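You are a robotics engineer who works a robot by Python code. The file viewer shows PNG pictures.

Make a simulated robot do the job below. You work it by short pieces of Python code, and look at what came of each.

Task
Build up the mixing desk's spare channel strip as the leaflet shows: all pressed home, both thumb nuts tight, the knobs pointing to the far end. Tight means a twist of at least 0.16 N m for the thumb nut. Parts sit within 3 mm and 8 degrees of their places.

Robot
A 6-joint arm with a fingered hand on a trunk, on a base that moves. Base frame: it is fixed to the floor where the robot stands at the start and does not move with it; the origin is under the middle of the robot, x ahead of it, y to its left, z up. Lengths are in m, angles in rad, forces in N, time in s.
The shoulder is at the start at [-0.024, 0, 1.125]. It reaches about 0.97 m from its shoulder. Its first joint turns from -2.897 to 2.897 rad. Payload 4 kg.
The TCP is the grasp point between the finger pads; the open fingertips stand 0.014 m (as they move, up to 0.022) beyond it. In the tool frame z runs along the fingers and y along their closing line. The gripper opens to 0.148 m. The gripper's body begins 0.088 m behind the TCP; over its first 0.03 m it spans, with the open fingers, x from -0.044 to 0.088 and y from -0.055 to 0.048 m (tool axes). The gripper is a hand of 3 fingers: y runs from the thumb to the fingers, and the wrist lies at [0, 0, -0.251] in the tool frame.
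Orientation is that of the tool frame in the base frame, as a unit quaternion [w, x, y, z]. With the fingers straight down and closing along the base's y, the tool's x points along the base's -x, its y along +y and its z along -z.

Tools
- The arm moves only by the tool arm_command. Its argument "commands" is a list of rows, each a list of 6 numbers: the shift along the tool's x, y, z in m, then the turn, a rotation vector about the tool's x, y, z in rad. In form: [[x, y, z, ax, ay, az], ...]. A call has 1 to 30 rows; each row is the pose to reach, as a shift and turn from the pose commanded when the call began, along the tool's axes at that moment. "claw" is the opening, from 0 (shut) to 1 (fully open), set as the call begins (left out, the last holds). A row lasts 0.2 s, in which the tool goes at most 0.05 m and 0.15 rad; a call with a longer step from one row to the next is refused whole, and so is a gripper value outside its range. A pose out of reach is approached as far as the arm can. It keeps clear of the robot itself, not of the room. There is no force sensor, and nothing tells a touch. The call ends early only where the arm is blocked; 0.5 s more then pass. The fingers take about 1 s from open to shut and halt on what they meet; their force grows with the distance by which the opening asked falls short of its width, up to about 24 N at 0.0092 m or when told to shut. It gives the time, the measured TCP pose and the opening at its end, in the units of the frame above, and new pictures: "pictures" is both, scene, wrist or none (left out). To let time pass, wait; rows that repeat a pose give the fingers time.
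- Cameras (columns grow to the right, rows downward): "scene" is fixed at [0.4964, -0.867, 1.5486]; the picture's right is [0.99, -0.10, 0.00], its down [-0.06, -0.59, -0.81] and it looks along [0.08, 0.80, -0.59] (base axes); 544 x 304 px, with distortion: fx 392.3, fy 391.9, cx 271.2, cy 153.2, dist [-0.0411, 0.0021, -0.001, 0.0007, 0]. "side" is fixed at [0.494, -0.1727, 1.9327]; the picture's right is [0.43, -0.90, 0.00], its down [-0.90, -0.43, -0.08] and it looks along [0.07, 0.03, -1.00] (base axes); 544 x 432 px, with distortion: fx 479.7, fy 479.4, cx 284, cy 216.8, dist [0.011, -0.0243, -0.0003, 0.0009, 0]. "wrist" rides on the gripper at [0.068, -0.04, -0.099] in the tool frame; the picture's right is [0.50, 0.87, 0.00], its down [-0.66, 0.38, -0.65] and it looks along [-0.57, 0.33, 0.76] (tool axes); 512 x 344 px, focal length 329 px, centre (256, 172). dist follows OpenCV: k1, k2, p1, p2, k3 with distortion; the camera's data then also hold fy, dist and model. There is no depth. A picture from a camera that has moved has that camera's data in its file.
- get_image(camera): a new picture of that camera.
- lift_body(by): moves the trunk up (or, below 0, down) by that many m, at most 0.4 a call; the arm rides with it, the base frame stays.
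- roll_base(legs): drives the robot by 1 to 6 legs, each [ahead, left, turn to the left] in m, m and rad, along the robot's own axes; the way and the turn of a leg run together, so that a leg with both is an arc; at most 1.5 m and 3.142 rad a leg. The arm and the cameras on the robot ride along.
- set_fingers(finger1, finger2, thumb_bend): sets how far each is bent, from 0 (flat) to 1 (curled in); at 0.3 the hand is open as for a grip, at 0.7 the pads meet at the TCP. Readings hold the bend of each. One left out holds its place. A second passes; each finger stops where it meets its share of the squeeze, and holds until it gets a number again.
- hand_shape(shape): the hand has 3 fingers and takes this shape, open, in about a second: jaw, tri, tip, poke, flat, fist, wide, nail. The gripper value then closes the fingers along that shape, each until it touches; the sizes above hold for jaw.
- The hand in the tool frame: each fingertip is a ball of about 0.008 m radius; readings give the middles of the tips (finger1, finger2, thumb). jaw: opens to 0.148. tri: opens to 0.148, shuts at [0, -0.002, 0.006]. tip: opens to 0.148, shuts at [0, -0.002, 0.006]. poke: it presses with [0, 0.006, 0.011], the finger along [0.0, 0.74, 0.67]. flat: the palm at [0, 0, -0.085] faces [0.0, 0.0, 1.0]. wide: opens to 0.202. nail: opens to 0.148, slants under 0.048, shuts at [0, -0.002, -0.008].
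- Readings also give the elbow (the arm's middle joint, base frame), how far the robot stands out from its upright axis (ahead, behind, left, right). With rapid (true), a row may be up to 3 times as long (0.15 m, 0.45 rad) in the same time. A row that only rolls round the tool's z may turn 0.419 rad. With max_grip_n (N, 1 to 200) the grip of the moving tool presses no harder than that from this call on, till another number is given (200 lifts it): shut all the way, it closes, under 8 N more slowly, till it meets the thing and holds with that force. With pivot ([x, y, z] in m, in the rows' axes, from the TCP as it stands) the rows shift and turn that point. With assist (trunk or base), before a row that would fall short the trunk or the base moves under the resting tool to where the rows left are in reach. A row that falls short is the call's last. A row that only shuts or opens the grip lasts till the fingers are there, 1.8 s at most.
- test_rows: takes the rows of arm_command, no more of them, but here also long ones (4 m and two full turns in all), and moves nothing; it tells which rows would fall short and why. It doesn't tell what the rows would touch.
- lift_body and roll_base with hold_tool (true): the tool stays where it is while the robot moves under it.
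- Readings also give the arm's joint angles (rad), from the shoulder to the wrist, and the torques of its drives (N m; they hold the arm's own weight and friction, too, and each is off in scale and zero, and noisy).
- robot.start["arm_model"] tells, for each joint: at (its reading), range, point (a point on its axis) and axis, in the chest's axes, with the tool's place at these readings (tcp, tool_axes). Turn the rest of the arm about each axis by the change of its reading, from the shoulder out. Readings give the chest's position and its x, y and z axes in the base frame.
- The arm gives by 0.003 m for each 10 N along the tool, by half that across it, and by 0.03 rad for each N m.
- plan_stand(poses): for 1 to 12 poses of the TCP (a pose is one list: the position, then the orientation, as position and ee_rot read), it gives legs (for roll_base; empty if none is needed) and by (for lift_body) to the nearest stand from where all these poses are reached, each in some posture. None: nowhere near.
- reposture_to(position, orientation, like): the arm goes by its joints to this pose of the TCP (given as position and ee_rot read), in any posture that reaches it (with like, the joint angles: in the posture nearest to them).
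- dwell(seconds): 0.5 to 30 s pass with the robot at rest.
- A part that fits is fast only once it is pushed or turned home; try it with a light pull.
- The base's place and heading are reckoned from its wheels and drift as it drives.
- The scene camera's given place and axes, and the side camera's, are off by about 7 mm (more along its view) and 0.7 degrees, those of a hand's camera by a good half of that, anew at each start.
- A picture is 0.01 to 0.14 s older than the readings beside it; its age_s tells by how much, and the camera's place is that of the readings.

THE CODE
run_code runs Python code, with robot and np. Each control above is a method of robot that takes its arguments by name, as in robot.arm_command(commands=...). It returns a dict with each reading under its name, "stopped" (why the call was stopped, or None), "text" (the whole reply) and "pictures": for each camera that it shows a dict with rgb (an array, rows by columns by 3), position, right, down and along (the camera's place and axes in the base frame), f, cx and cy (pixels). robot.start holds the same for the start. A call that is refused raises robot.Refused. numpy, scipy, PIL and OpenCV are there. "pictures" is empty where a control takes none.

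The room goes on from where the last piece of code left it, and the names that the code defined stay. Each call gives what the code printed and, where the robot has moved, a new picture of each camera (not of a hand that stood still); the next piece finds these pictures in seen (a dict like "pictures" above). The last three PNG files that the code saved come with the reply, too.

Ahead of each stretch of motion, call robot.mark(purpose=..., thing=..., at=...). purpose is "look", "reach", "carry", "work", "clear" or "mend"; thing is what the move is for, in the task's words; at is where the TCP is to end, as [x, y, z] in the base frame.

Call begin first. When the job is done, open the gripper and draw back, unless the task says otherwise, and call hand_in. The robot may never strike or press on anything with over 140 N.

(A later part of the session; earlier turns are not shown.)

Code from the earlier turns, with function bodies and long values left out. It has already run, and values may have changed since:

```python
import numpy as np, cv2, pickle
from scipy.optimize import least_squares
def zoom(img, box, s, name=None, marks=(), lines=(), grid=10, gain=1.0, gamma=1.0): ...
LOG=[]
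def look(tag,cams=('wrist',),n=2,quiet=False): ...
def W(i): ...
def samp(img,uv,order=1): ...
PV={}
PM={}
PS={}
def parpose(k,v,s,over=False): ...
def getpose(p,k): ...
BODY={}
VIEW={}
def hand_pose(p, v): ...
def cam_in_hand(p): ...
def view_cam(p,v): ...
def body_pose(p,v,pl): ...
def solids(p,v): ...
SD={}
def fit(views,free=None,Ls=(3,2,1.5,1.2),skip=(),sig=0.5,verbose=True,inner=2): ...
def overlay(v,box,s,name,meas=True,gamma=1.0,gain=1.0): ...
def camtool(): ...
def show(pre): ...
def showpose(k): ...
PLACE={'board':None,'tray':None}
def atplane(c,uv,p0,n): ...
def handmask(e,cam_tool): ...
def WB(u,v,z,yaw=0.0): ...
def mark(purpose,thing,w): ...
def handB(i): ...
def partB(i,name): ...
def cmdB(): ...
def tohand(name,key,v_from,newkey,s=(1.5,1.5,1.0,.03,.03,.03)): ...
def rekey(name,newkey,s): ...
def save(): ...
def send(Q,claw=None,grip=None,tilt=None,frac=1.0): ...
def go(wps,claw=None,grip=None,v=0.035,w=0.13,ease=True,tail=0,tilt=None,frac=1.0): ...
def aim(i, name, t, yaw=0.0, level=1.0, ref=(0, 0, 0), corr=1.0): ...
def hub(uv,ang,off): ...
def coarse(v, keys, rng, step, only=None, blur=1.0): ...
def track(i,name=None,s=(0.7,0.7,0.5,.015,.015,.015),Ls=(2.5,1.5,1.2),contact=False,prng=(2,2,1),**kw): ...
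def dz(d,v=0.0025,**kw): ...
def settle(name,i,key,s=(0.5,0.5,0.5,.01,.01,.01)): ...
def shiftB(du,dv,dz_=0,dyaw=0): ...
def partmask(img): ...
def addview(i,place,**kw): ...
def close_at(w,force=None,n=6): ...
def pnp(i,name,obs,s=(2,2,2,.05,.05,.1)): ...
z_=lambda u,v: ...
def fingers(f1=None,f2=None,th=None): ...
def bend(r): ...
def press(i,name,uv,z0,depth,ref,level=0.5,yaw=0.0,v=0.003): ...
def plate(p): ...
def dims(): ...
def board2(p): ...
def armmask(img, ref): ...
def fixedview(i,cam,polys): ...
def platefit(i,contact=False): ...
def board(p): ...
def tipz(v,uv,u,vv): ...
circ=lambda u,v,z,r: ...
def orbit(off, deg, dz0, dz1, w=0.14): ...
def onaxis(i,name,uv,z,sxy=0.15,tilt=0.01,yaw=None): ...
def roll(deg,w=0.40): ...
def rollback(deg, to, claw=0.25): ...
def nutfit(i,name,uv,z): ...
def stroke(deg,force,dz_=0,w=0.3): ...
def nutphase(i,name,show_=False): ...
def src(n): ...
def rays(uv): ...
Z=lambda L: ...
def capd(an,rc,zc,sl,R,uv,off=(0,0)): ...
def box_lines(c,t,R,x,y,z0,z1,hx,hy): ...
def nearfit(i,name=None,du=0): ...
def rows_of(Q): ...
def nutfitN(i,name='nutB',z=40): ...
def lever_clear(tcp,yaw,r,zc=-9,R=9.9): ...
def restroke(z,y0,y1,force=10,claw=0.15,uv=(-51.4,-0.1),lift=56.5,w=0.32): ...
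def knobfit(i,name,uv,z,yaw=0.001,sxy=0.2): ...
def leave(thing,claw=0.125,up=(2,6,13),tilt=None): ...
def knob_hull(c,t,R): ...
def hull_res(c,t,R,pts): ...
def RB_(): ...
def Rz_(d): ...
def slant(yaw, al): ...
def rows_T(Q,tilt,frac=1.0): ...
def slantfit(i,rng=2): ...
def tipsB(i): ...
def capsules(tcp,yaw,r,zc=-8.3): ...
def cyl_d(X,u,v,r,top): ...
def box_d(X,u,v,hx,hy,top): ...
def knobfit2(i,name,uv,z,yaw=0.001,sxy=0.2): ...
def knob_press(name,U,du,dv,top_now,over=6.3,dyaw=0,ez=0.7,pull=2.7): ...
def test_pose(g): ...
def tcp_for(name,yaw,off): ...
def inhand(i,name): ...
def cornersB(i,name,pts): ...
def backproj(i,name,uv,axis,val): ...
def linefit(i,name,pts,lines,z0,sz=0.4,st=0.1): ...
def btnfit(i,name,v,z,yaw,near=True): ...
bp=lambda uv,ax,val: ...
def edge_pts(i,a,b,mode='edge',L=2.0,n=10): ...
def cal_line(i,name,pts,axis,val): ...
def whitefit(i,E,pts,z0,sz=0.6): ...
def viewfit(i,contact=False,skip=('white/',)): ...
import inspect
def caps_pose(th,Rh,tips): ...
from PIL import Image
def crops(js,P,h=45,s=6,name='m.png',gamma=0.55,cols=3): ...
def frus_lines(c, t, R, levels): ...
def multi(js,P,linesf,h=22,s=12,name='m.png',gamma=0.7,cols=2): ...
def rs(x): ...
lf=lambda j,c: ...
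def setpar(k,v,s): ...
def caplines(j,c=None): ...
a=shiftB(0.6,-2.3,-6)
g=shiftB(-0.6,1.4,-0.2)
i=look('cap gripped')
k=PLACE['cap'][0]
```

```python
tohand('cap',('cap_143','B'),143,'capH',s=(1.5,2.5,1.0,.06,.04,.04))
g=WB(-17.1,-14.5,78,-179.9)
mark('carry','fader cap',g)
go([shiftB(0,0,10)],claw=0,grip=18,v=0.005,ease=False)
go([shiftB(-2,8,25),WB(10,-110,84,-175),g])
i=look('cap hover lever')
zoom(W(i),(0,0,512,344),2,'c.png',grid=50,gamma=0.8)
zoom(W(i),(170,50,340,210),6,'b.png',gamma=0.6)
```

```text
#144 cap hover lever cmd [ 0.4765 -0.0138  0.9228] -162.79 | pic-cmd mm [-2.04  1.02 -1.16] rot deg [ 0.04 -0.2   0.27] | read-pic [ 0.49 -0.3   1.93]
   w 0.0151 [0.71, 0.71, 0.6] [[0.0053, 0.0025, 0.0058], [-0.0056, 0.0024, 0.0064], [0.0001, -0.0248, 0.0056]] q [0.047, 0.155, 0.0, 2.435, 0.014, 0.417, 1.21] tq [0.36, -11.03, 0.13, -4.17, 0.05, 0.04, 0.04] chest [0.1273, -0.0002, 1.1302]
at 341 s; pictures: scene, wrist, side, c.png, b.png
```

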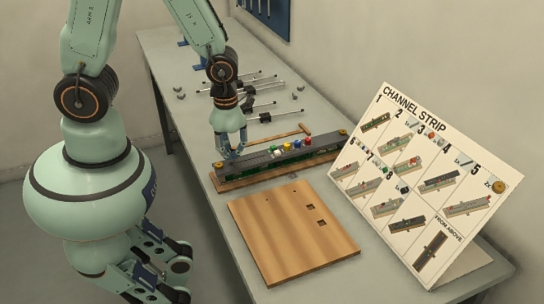

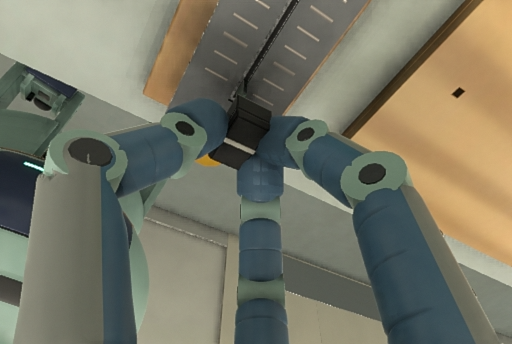

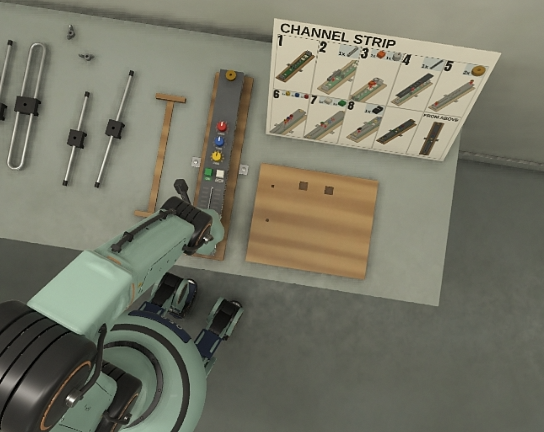

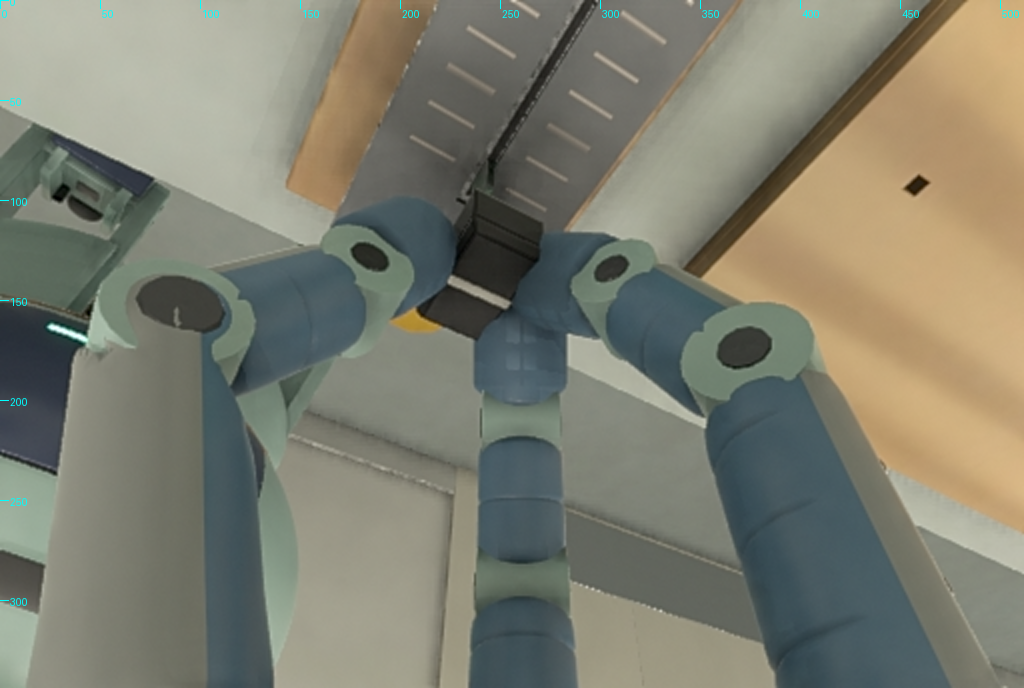

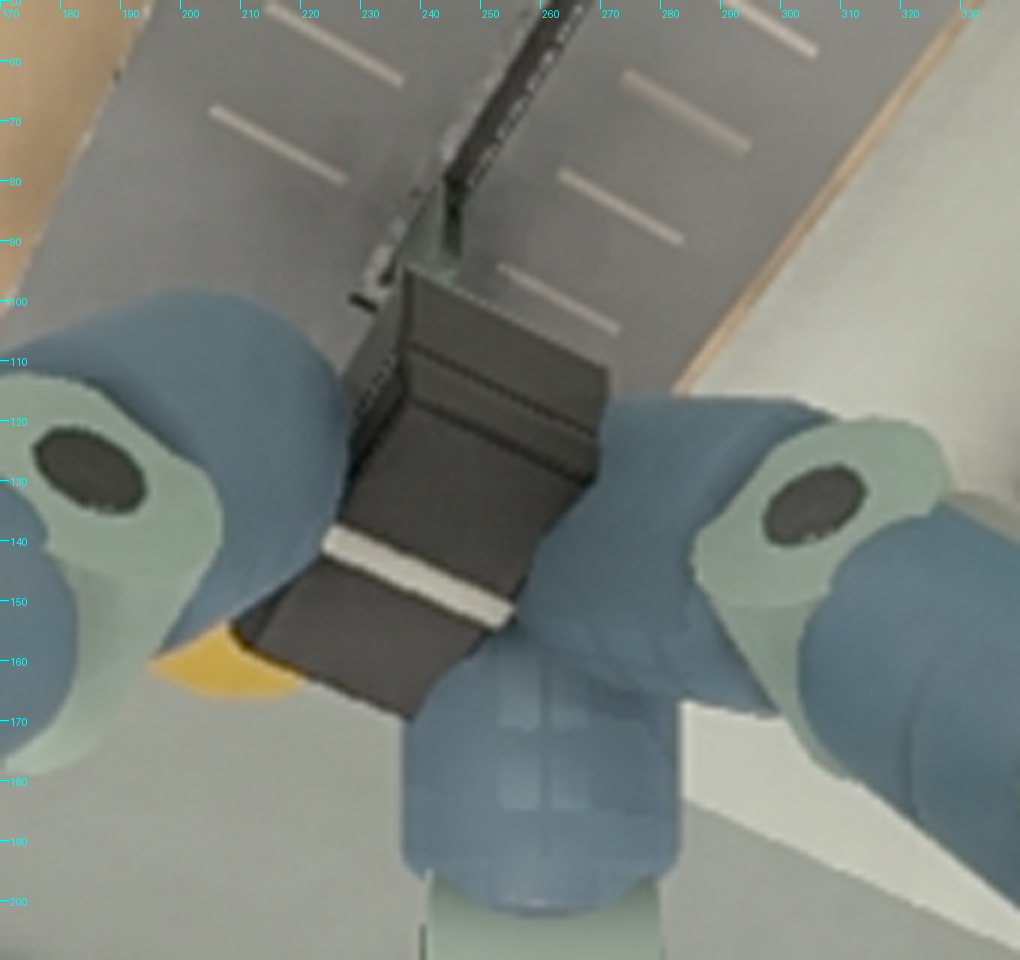

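```python
i=144
addview(i,PLACE); VIEW[i]['skip']=('cap/',)
coarse(i,['V%d.%d'%(i,k) for k in range(3)],(3,3,3),(.4,.4,.5),only=('plate','board','nut','tray'))
fit([i],free=lambda k:k.startswith('V%d.'%i),Ls=(2.5,1.5,1.2)); print(cmdB(),handB(i),[round(SD['V144.%d'%k],2) for k in range(3)])
LV=np.array([-16.45,-0.38,3.8,1.2,36.5,38.0,0.7])
overlay(i,(120,0,400,200),4,'a.png',gamma=0.7)
zoom(W(i),(215,60,275,120),16,'b.png',lines=lf(i,view_cam(PV,i)),gamma=0.7,grid=5)
# rectified top views of the plate in several views
def rect(j,u0=-35,u1=45,v0=-30,v1=30,s=8,z=25.9):
    c=view_cam(PV,j); U,V=np.meshgrid(np.arange(u0,u1,1/s)+0.5/s,np.arange(v1,v0,-1/s)-0.5/s)
    uv=c.proj(np.c_[U.ravel(),V.ravel(),np.full(U.size,z)]).reshape(U.shape+(2,)).astype(np.float32)
    return cv2.remap(np.asarray(W(j)),uv[...,0]-0.5,uv[...,1]-0.5,cv2.INTER_CUBIC)
import cv2
M=np.vstack([np.hstack([rect(a),rect(b)]) for a,b in ((144,71),(72,62))]); Image.fromarray(np.clip(255*(M/255.)**0.7,0,255).astype(np.uint8)).save('c.png')
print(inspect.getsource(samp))
```

```text
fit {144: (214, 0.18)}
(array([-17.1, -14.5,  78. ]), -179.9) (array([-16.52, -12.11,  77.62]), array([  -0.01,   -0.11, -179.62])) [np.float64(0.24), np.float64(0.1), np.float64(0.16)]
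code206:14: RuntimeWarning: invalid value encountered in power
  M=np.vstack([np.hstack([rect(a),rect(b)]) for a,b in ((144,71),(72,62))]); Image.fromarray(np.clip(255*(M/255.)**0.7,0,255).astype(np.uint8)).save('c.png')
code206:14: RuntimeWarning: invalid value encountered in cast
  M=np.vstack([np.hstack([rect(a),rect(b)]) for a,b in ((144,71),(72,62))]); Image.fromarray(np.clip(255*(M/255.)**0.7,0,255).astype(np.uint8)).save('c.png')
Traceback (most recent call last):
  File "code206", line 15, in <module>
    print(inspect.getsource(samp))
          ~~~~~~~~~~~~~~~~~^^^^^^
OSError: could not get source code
at 341 s; pictures: a.png, b.png, c.png
```

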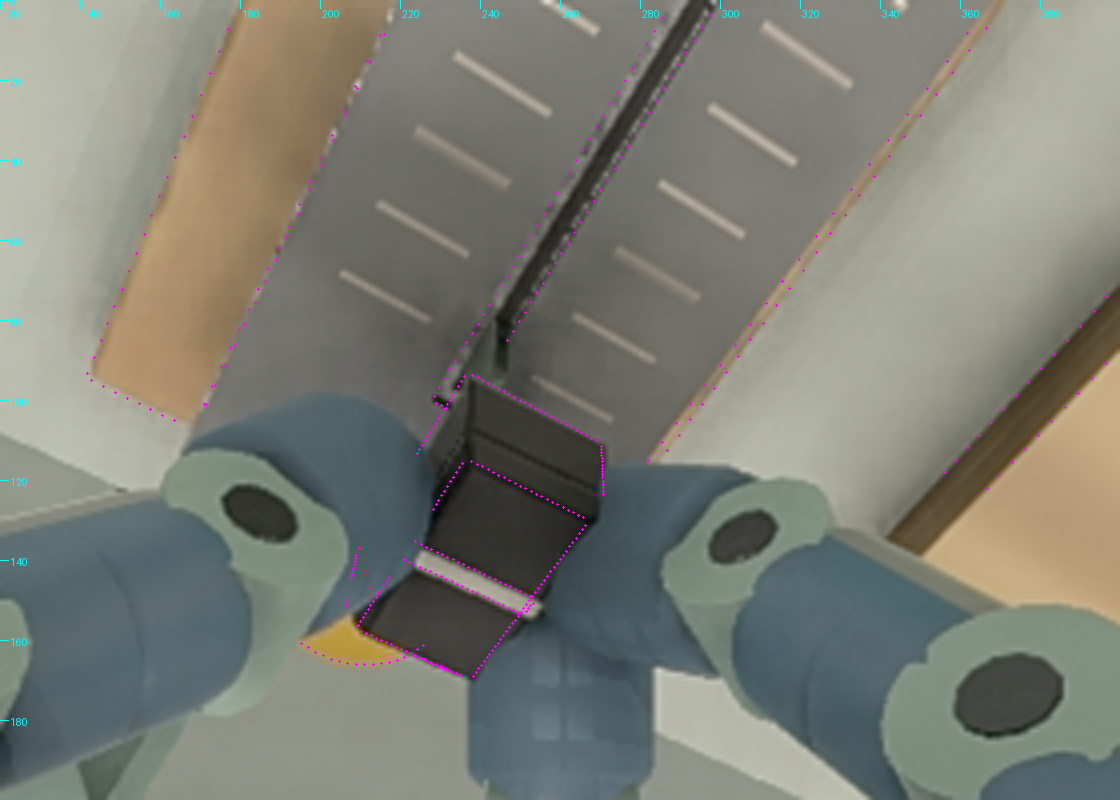

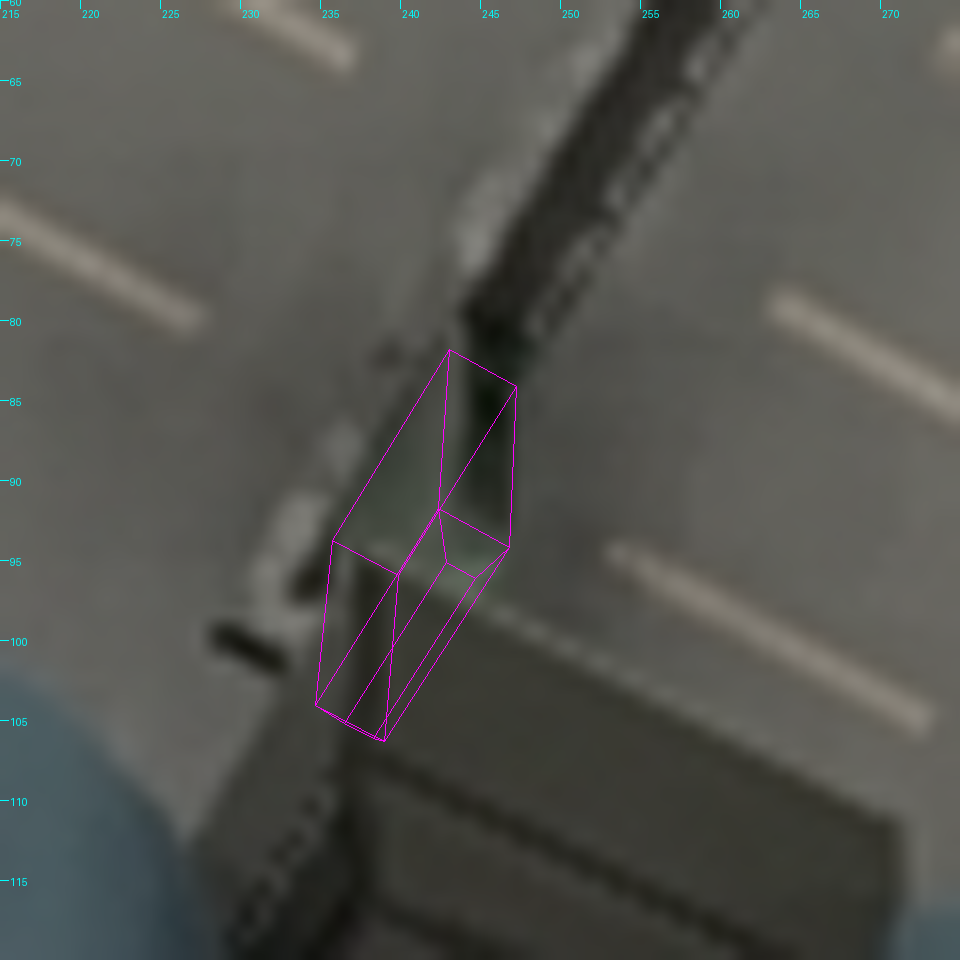

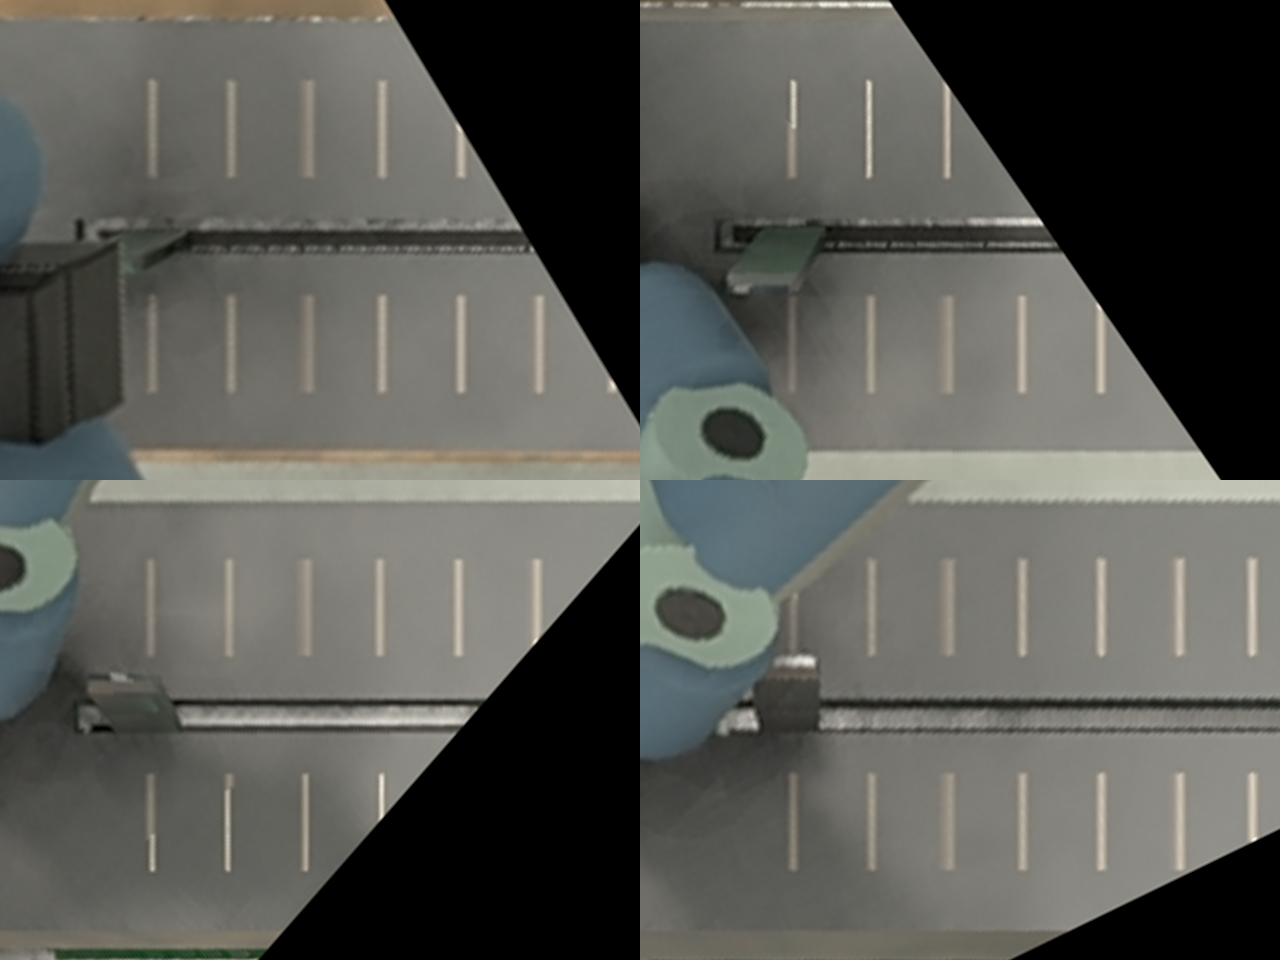

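```python
for k,v,s in (('tk0',-15.94,0.3),('tkd',9.62,0.1),('tkv',13.4,0.3),('tkh',6.1,0.3),('tkw',0.5,0.15),('tkc',0.42,0.2),('tks',0.0014,0.002)): setpar(k,v,s)
BODY['ticks']=lambda p:[('t%d%d'%(n,s_),'Btn',p['tk0']+n*p['tkd'],p['tkc']+p['tks']*n*p['tkd']+s_*p['tkv'],25.8,25.95,p['tkw'],p['tkh']) for n in (0,1,3,4,5,6) for s_ in (-1,1)]
parpose('zero0',[0]*6,[0]*6,True); PLACE['ticks']=('zero0','B')
tv=[144,71,72,62,66]
for j in tv: VIEW[j]['place']['ticks']=PLACE['ticks']
fit(tv,free=lambda k:k.startswith('tk'),Ls=(1.2,1.0))
show(('tk',))
for k in [k for k in PV if k.startswith('tk')]: PS[k]=0
old={j:hand_pose(PV,j)[0].copy() for j in tv}
for j in tv: fit([j],free=lambda k:k.startswith('V%d.'%j),Ls=(1.2,1.0)); print(j,(hand_pose(PV,j)[0]-old[j]).round(2))
cams={j:view_cam(PV,j) for j in (66,71,72,62)}
so=least_squares(rs,[-16.3,0,3.9,1.1,34.6,36.2,0.6]+[0]*12); print(so.x.round(2))
# cap model: calibrate on the two close tray pictures
for j in (141,142): VIEW[j]['place']['cap']=('cap1','B')
fit([141,142],free=lambda k:k.startswith(('V141.','V142.','cpx','cpy','cph','ct','cl')),Ls=(1.2,1.0)); show(('cp','ct','cl')); print(inhand(142,'cap'))
```

```text
fit {144: (399, 0.23), 71: (375, 0.22), 72: (307, 0.19), 62: (411, 0.26), 66: (211, 0.39)}
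tk0=-15.92(0.02) tkd=9.61(0.01) tkv=13.42(0.02) tkh=6.05(0.02) tkw=0.44(0.01) tkc=0.52(0.03) tks=0.00(0.00)
fit {144: (398, 0.22)}
144 [-0.15  0.1  -0.11]
fit {71: (375, 0.2)}
71 [-0.06 -0.03 -0.07]
fit {72: (317, 0.21)}
72 [ 0.15 -0.03  0.05]
fit {62: (419, 0.25)}
62 [-0.15  0.05 -0.15]
fit {66: (214, 0.34)}
66 [ 0.03 -0.07  0.12]
[-16.53  -0.4    3.77   1.19  36.46  37.51   0.72  -0.31   0.07   0.11   0.12   0.01  -0.03   0.13  -0.07  -0.06   0.05  -0.02  -0.02]
fit {141: (235, 0.07), 142: (239, 0.08)}
cpx=12.76(0.10) cpy=7.99(0.05) cph=14.38(0.22) cps=3.60(1.00) ctx=11.68(0.04) cty=6.77(0.04) clx=1.14(0.04) cly=7.08(0.09) clz=0.05(0.07)
(array([  0.63, -14.52,  -6.  ]), array([  0.1,   0.2, 180. ]))
at 341 s; pictures: none, as the robot has not moved
```

```python
def capmask(i):
    m=handmask(LOG[i],camtool()).copy()
    c=view_cam(PV,i); t,R=body_pose(PV,i,VIEW[i]['place']['cap'])
    P=np.array([[a*15,b*10,z] for a in(-1,1) for b in(-1,1) for z in(1,-16)]); U=c.proj(t+P@R.T)
    cv2.fillConvexPoly(m,cv2.convexHull(U.astype(np.int32)),0)
    # thumb in front of the left side, fingertips in front of the right top edge
    cv2.circle(m,(202,125),30,1,-1); cv2.circle(m,(190,136),26,1,-1); cv2.circle(m,(280,143),24,1,-1); cv2.circle(m,(260,176),24,1,-1)
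    return m
def capfit(i,z0=-5.9,sz=0.5,s=(1.5,2.5,None,.08,.05,.05)):
    rekey('cap','cap_%d'%i,(s[0],s[1],sz)+tuple(s[3:])); k=PLACE['cap'][0]; PM[k+'.2']=z0; VIEW[i]['place']['cap']=PLACE['cap']
    VIEW[i]['mask']=capmask(i); VIEW[i]['skip']=()
    fit([i],free=lambda n:n.startswith(k+'.'),Ls=(2.5,1.5,1.2,1.0)); showpose(k)
    t,R=body_pose(PV,i,PLACE['cap']); print('top',partB(i,'cap'),'bottom',(t-PV['cph']*R[:,2]).round(2))
i=144
for sz in (0.5,3): capfit(i,sz=sz)
capfit(i,sz=0.4)
overlay(i,(195,80,285,180),10,'a.png',gamma=0.6)
zoom(W(i),(195,80,285,180),10,'b.png',gamma=0.6,lines=caplines(i))
```

```text
fit {144: (510, 0.19)}
cap_144 [  1.07 -10.95  -5.57] [ -0.82   0.46 180.17] sd [0.17 0.11 0.26] [0.8  0.39 0.49]
top (array([-17.8 ,  -1.09,  71.93]), array([ 0.74, -0.6 ,  0.58])) bottom [-17.65  -0.9   57.55]
fit {144: (520, 0.19)}
cap_144 [  0.88 -10.69  -5.29] [  0.95   0.38 181.99] sd [0.18 0.11 0.28] [0.56 0.37 0.46]
top (array([-17.62,  -1.34,  72.2 ]), array([-1.03, -0.53,  2.4 ])) bottom [-17.49  -1.59  57.83]
fit {144: (525, 0.19)}
cap_144 [  1.01 -10.4   -5.52] [  0.02   0.36 181.63] sd [0.15 0.09 0.23] [0.59 0.38 0.48]
top (array([-17.75,  -1.63,  71.98]), array([-0.1 , -0.5 ,  2.05])) bottom [-17.62  -1.65  57.61]
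at 341 s; pictures: a.png, b.png
```

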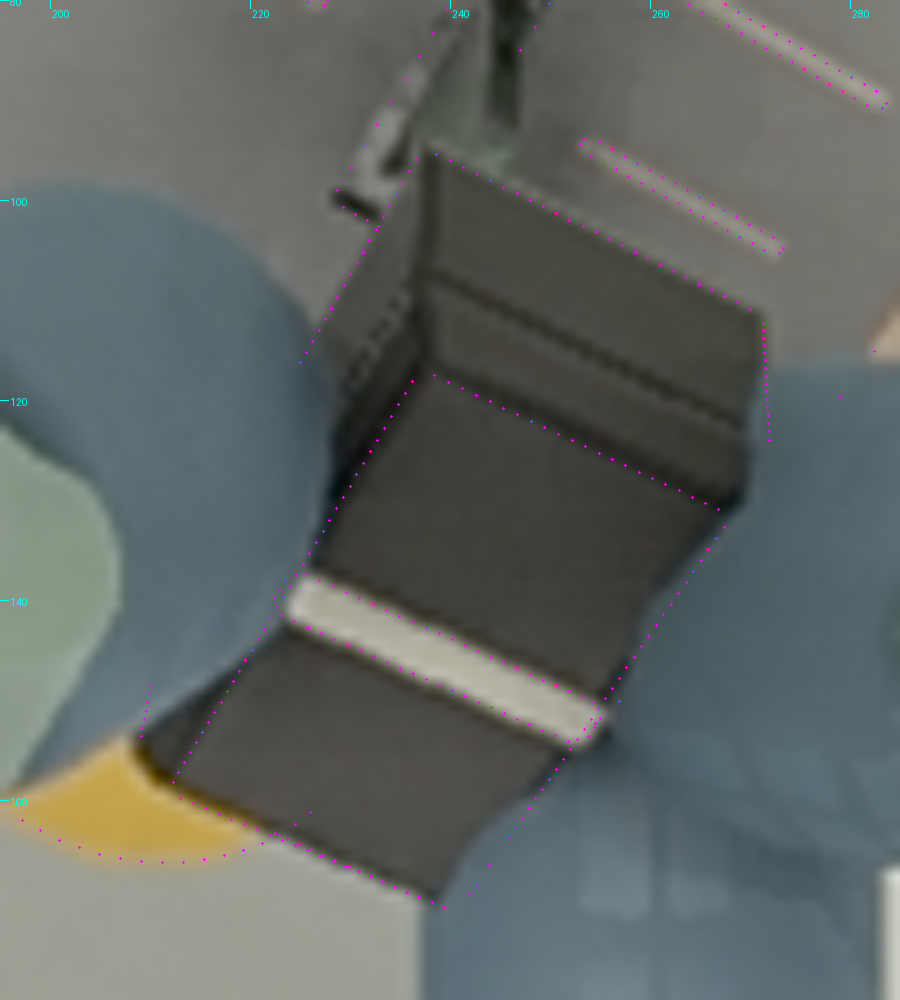

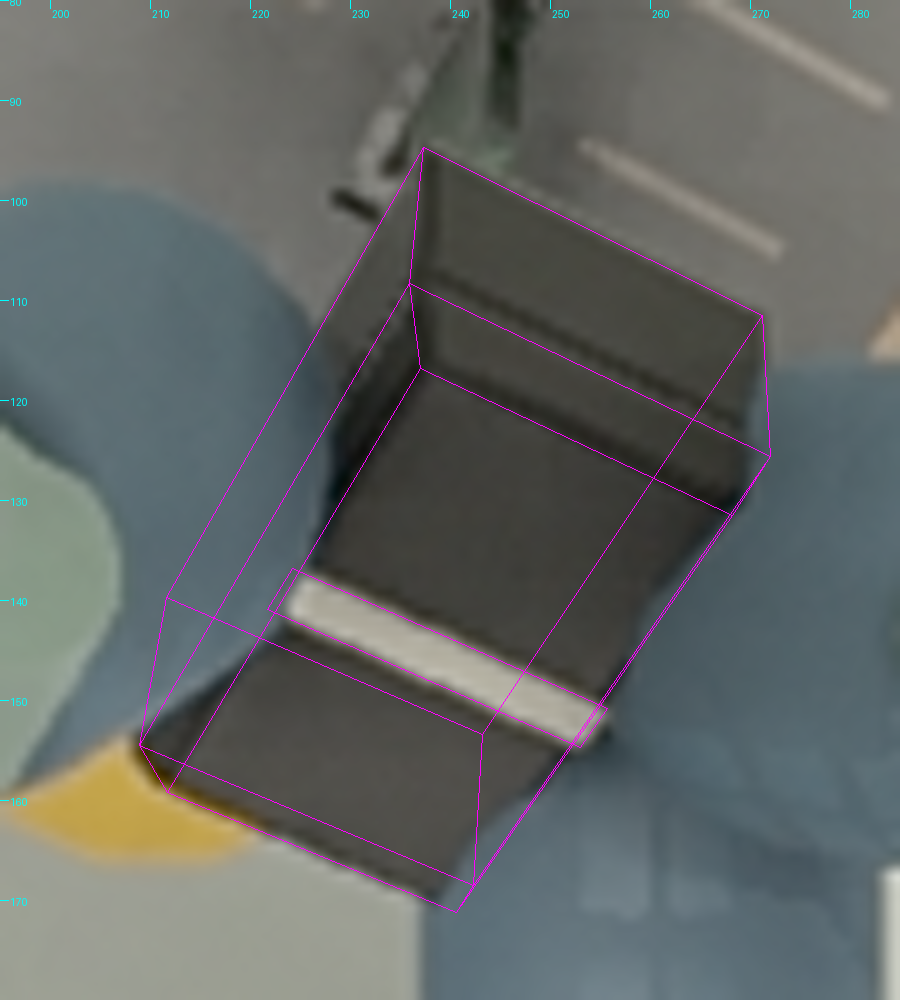

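```python
def pair(js,box,s,name,gamma=0.6,gains=None,lines=False):
    ims=[zoom(W(j),box,s,gamma=gamma,grid=5,gain=(gains or [1]*9)[n],lines=caplines(j) if lines else ()) for n,j in enumerate(js)]
    M=Image.new('RGB',(sum(im.size[0] for im in ims),ims[0].size[1])); x=0
    for im in ims: M.paste(im,(x,0)); x+=im.size[0]
    M.save(name)
pair([143,144],(222,86,278,138),13,'a.png',gains=[1.7,1.5])
pair([143,144],(202,126,262,176),12,'b.png',gains=[1.4,1.4])
pair([142,141],(216,82,272,134),13,'c.png',gains=[1.7,1.5],lines=True)
```

```text
at 341 s; pictures: a.png, b.png, c.png
```

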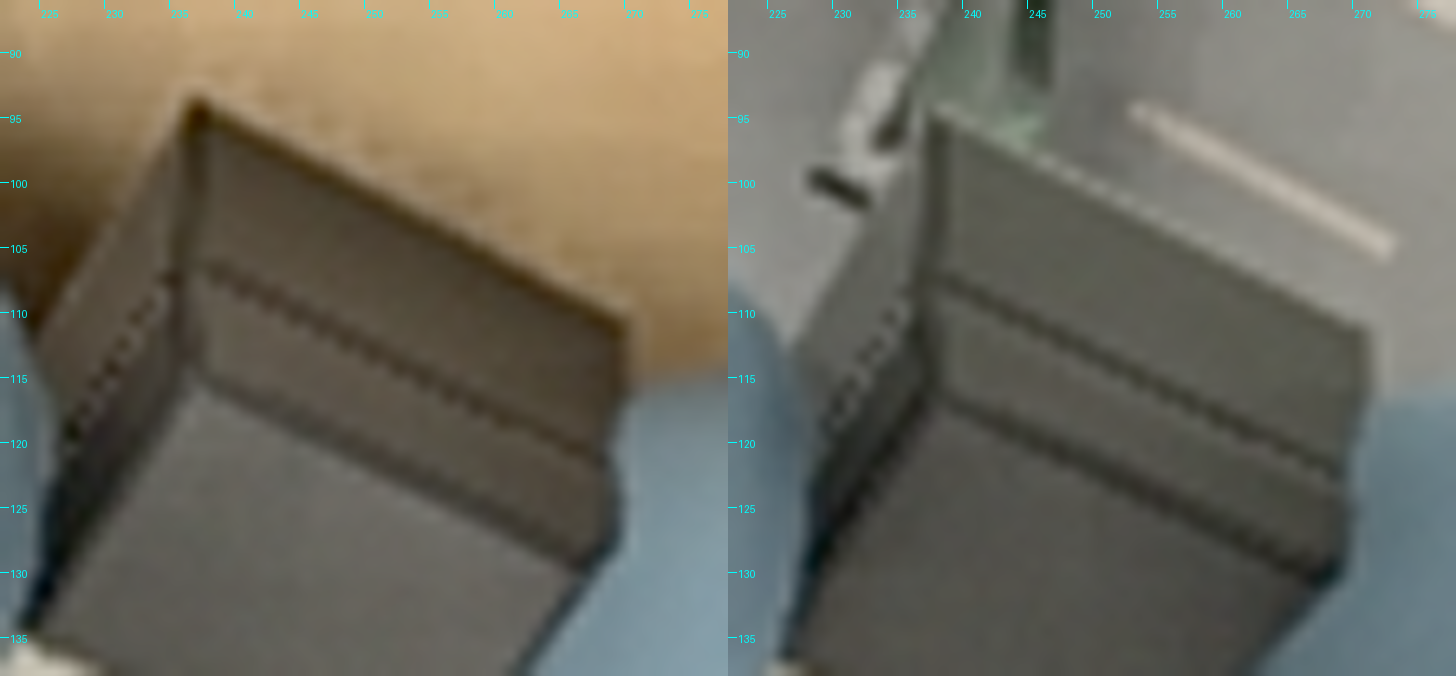

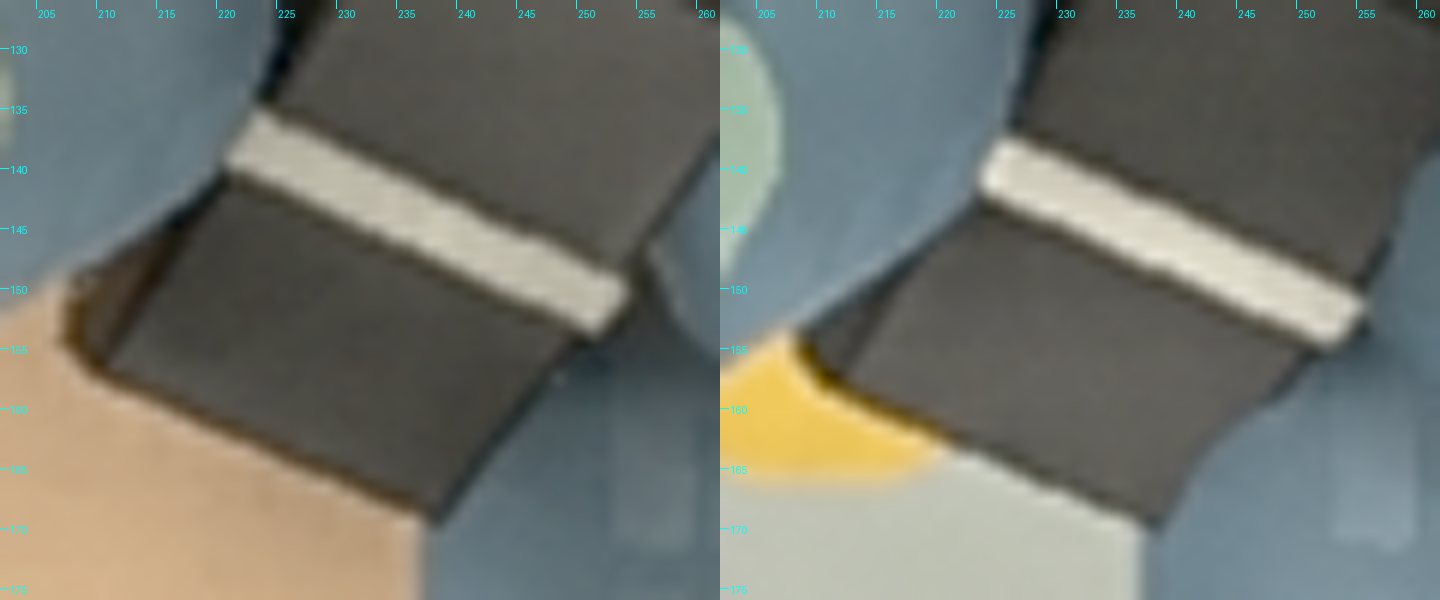

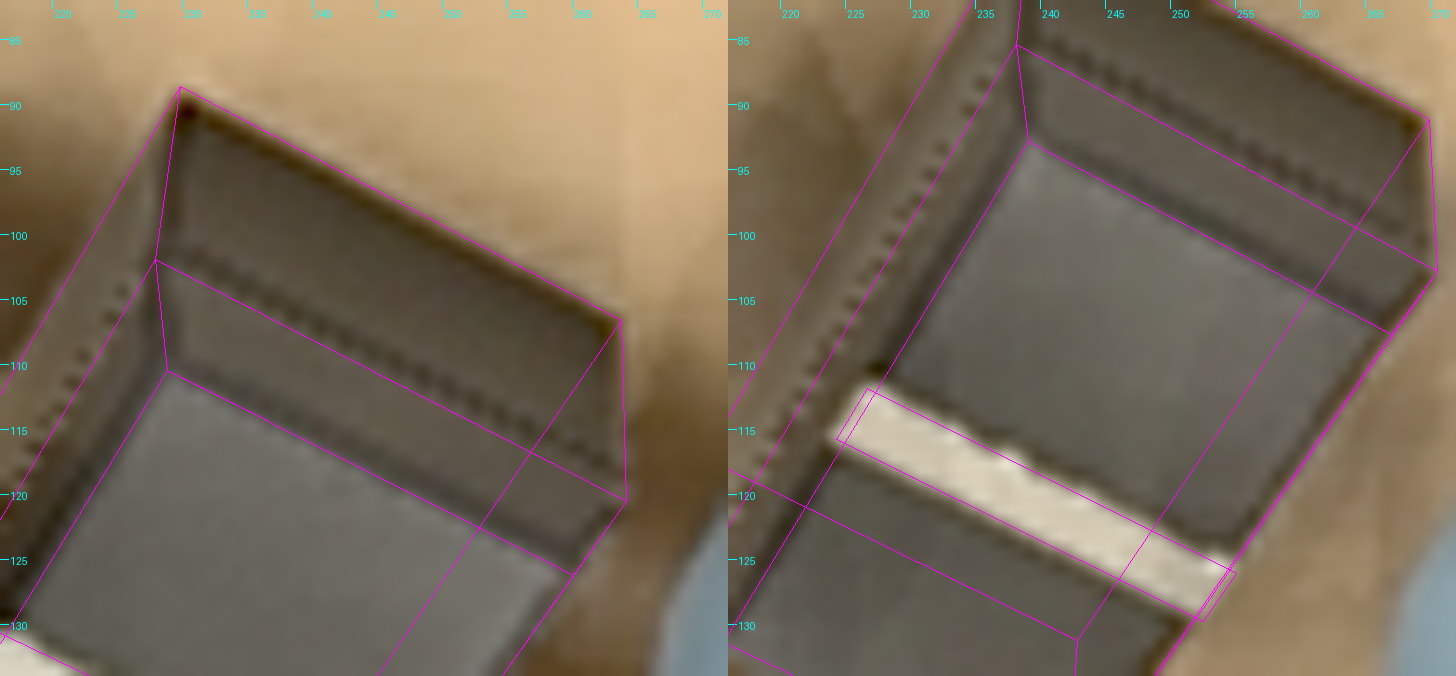

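```python
parpose('capG',[0.5,-11.5,-5.8,np.radians(0.1),np.radians(0.2),np.pi],(2,2,0.25,0.003,0.003,0.03),True)
VIEW[143]['place']['cap']=('capG','hand'); VIEW[143]['skip']=()
VIEW[143]['mask']=handmask(LOG[143],camtool())
fit([143],free=lambda n:n.startswith('capG.'),Ls=(2,1.5,1.2,1.0)); showpose('capG')
ch=cam_in_hand(PV); x0=getpose(PV,'capG'); p=PV
Pl=np.array([[p['cpx'],p['cpy'],-p['cph']],[p['cpx'],-p['cpy'],-p['cph']],[p['ctx'],p['cty'],0],[0,-p['cly'],0],[-p['ctx'],p['cty'],0],[-p['ctx'],-p['cty'],0]])
def prj(x,key='capT'):
    parpose(key,x,[1]*6,True); t,R=body_pose(PV,143,(key,'hand')); return view_cam(PV,143).proj(t+Pl@R.T)
U0=prj(x0); print(U0.round(1))
d=np.array([[1.0,1.0],[1.1,1.0],[1.2,1.0],[1.4,1.3],[1.5,1.2]])
so=least_squares(lambda x:np.r_[((prj(x)-U0)[:5]-d).ravel()/0.3,(x[2]-x0[2])/0.3,(x[3:]-x0[3:])/0.04],x0)
parpose('capH2',so.x,(1,1,.4,.02,.02,.02),True); showpose('capH2'); PLACE['cap']=('capH2','hand'); VIEW[144]['place']['cap']=PLACE['cap']
t,R=body_pose(PV,144,PLACE['cap']); print('top',partB(144,'cap'),'bottom',(t-PV['cph']*R[:,2]).round(2))
pair([143,144],(200,86,278,176),9,'a.png',gains=[1.5,1.4],lines=True)
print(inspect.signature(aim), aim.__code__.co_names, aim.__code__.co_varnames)
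```

```text
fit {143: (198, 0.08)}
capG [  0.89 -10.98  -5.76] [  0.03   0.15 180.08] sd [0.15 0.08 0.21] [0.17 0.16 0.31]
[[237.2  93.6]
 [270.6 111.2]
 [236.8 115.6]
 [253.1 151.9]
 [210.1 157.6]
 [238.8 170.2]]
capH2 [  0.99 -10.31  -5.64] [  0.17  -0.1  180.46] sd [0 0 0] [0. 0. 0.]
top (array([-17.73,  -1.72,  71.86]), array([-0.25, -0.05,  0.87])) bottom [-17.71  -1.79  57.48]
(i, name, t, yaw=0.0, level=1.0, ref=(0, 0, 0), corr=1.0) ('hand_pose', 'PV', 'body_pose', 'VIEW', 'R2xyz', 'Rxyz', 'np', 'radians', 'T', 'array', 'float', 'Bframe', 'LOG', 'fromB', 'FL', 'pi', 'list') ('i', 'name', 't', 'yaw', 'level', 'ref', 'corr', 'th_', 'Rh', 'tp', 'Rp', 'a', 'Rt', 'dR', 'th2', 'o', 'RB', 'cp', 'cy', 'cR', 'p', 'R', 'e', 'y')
at 341 s; pictures: a.png
```

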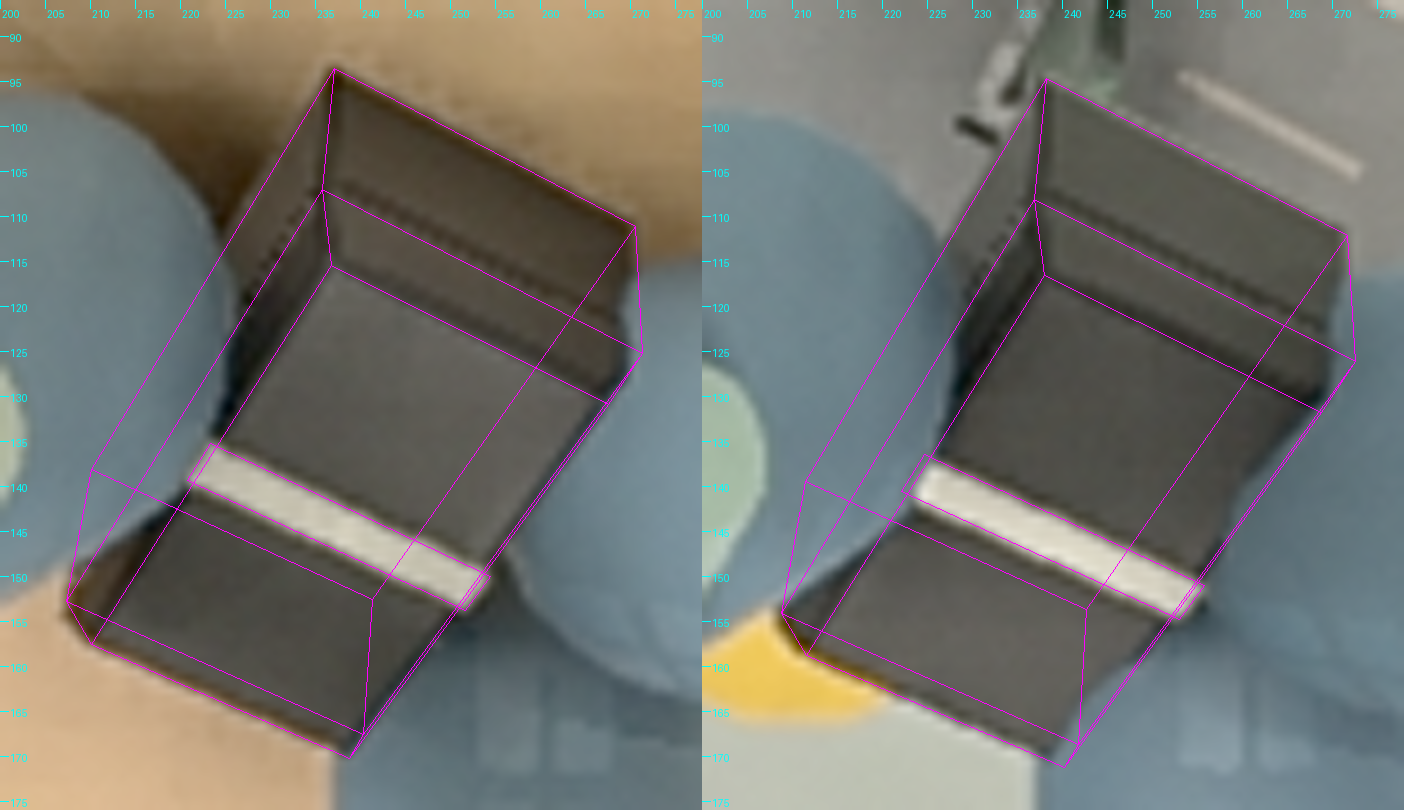

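```python
a=shiftB(1.05,1.3,-9,-0.8); g=shiftB(1.05,1.3,-17.9,-0.8)
mark('carry','fader cap',g)
go([a,g],v=0.008)
def capview(i,contact=False):
    addview(i,PLACE,**(dict(cmdw=0,sp=1.2) if contact else {})); VIEW[i]['skip']=('cap/',)
    coarse(i,['V%d.%d'%(i,k) for k in range(3)],(3,3,3),(.3,.3,.4),only=('plate','board','ticks','nut'))
    fit([i],free=lambda k:k.startswith('V%d.'%i),Ls=(2,1.5,1.2)); print(cmdB(),handB(i),[round(float(SD['V%d.%d'%(i,k)]),2) for k in range(3)])
    t,R=body_pose(PV,i,PLACE['cap']); print('top',partB(i,'cap'),'bottom',(t-PV['cph']*R[:,2]).round(2))
i=look('cap low'); capview(i)
overlay(i,(120,0,400,200),4,'a.png',gamma=0.7)
pair([144,i],(200,86,278,176),9,'b.png',gains=[1.4,1.4],lines=True)
```

```text
#145 cap low cmd [ 0.4771 -0.0123  0.9049] -163.59 | pic-cmd mm [ 0.48 -0.11  0.43] rot deg [ 0.12 -0.13  0.35] | read-pic [ 0.64  0.89 -1.36]
   w 0.0151 [0.71, 0.71, 0.6] [[0.0053, 0.0025, 0.0058], [-0.0056, 0.0024, 0.0064], [0.0001, -0.0248, 0.0056]] q [0.044, 0.209, 0.0, 2.435, 0.017, 0.363, 1.227] tq [-0.06, -12.4, 0.15, -3.15, 0.03, -0.07, 0.0] chest [0.1274, -0.0002, 1.1302]
fit {145: (443, 0.27)}
(array([-16.05, -13.2 ,  60.1 ]), -180.7) (array([-14.6 , -11.04,  60.42]), array([  0.03,  -0.12, 179.57])) [0.05, 0.04, 0.08]
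top (array([-15.5 ,  -0.73,  54.79]), array([-0.14, -0.02,  0.03])) bottom [-15.5   -0.76  40.41]
at 342 s; pictures: scene, wrist, side, a.png, b.png
```

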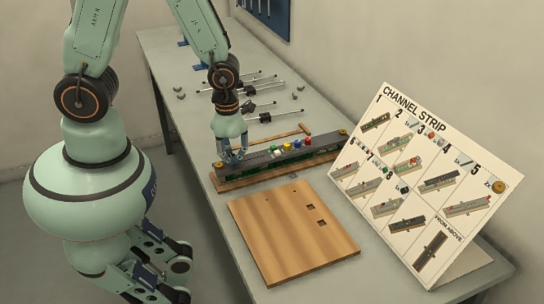

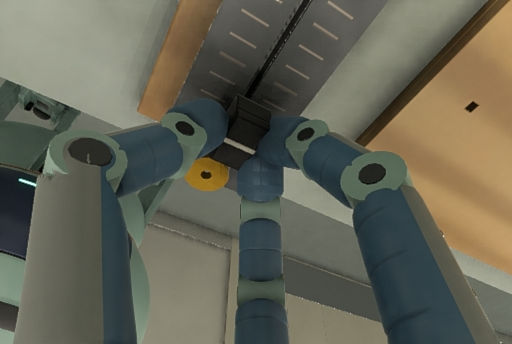

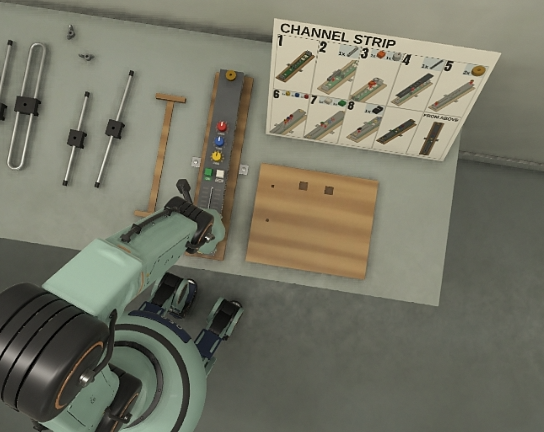

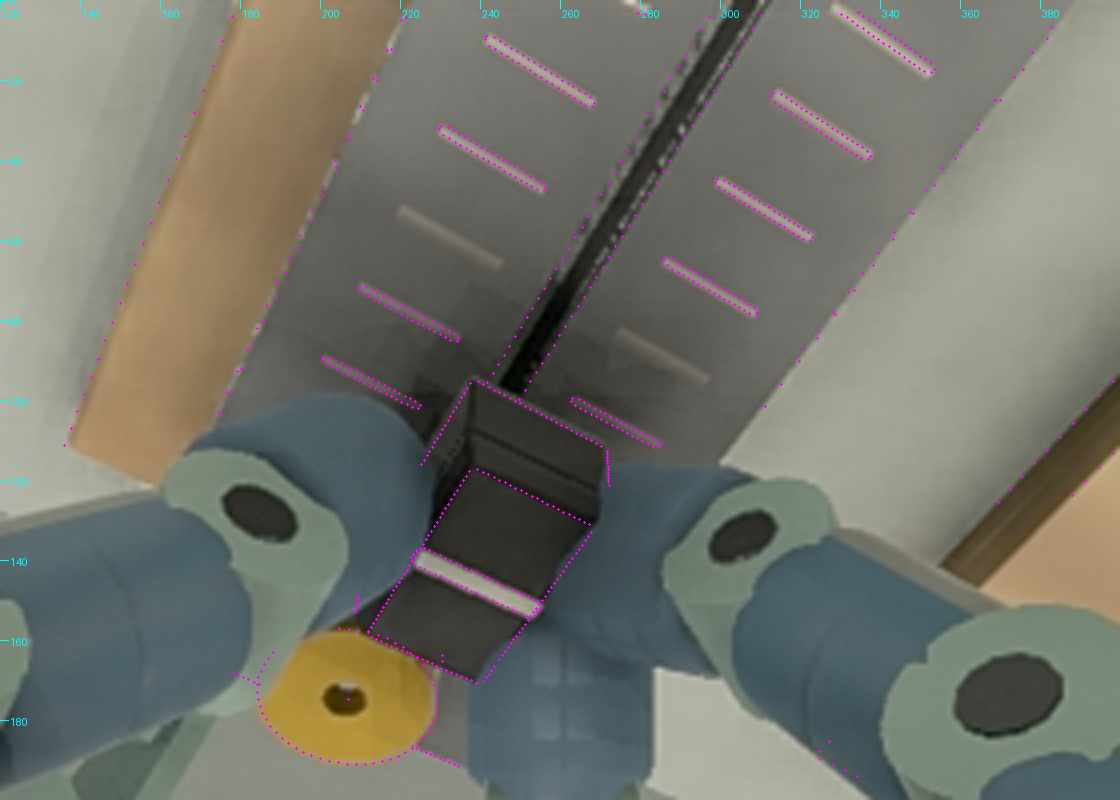

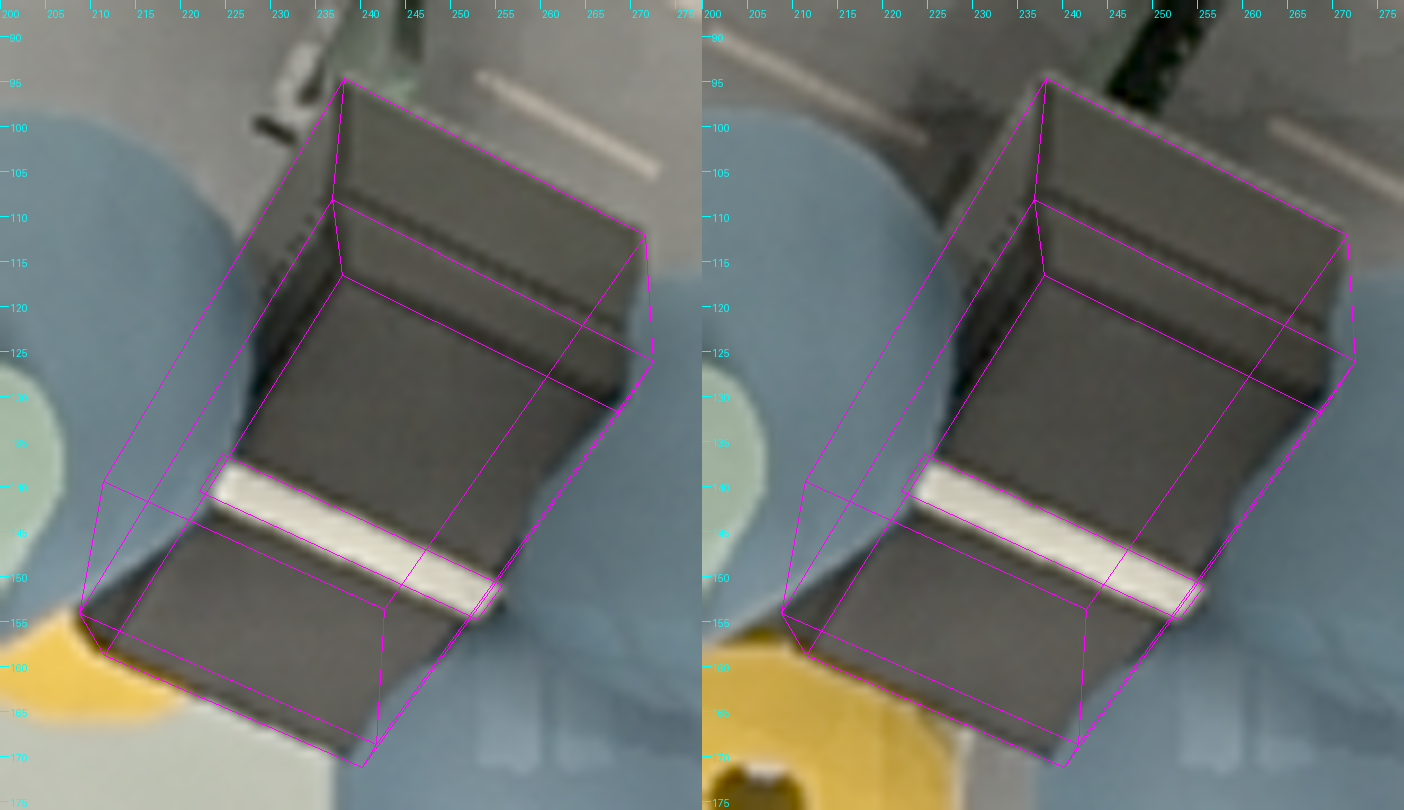

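```python
g=shiftB(-0.95,0.3,-1.6)
go([g],v=0.002,ease=False)
i=look('cap low 2'); capview(i)
pair([144,i],(200,86,278,176),9,'b.png',gains=[1.4,1.4],lines=True)
```

```text
#146 cap low 2 cmd [ 0.4761 -0.0123  0.9033] -163.59 | pic-cmd mm [ 0.62 -0.56 -0.21] rot deg [ 0.04 -0.15  0.35] | read-pic [-1.7   1.13 -0.32]
   w 0.0151 [0.71, 0.71, 0.6] [[0.0053, 0.0025, 0.0058], [-0.0056, 0.0024, 0.0064], [0.0001, -0.0248, 0.0056]] q [0.044, 0.213, 0.0, 2.44, 0.017, 0.354, 1.225] tq [-0.15, -11.89, 0.31, -3.25, 0.0, -0.07, 0.03] chest [0.1275, -0.0002, 1.1302]
fit {146: (429, 0.25)}
(array([-17. , -12.9,  58.5]), -180.7) (array([-15.37, -10.72,  58.39]), array([  0.01,  -0.11, 179.58])) [0.04, 0.04, 0.08]
top (array([-16.27,  -0.41,  52.76]), array([-0.16, -0.01,  0.03])) bottom [-16.27  -0.45  38.38]
at 343 s; pictures: scene, wrist, side, b.png
```

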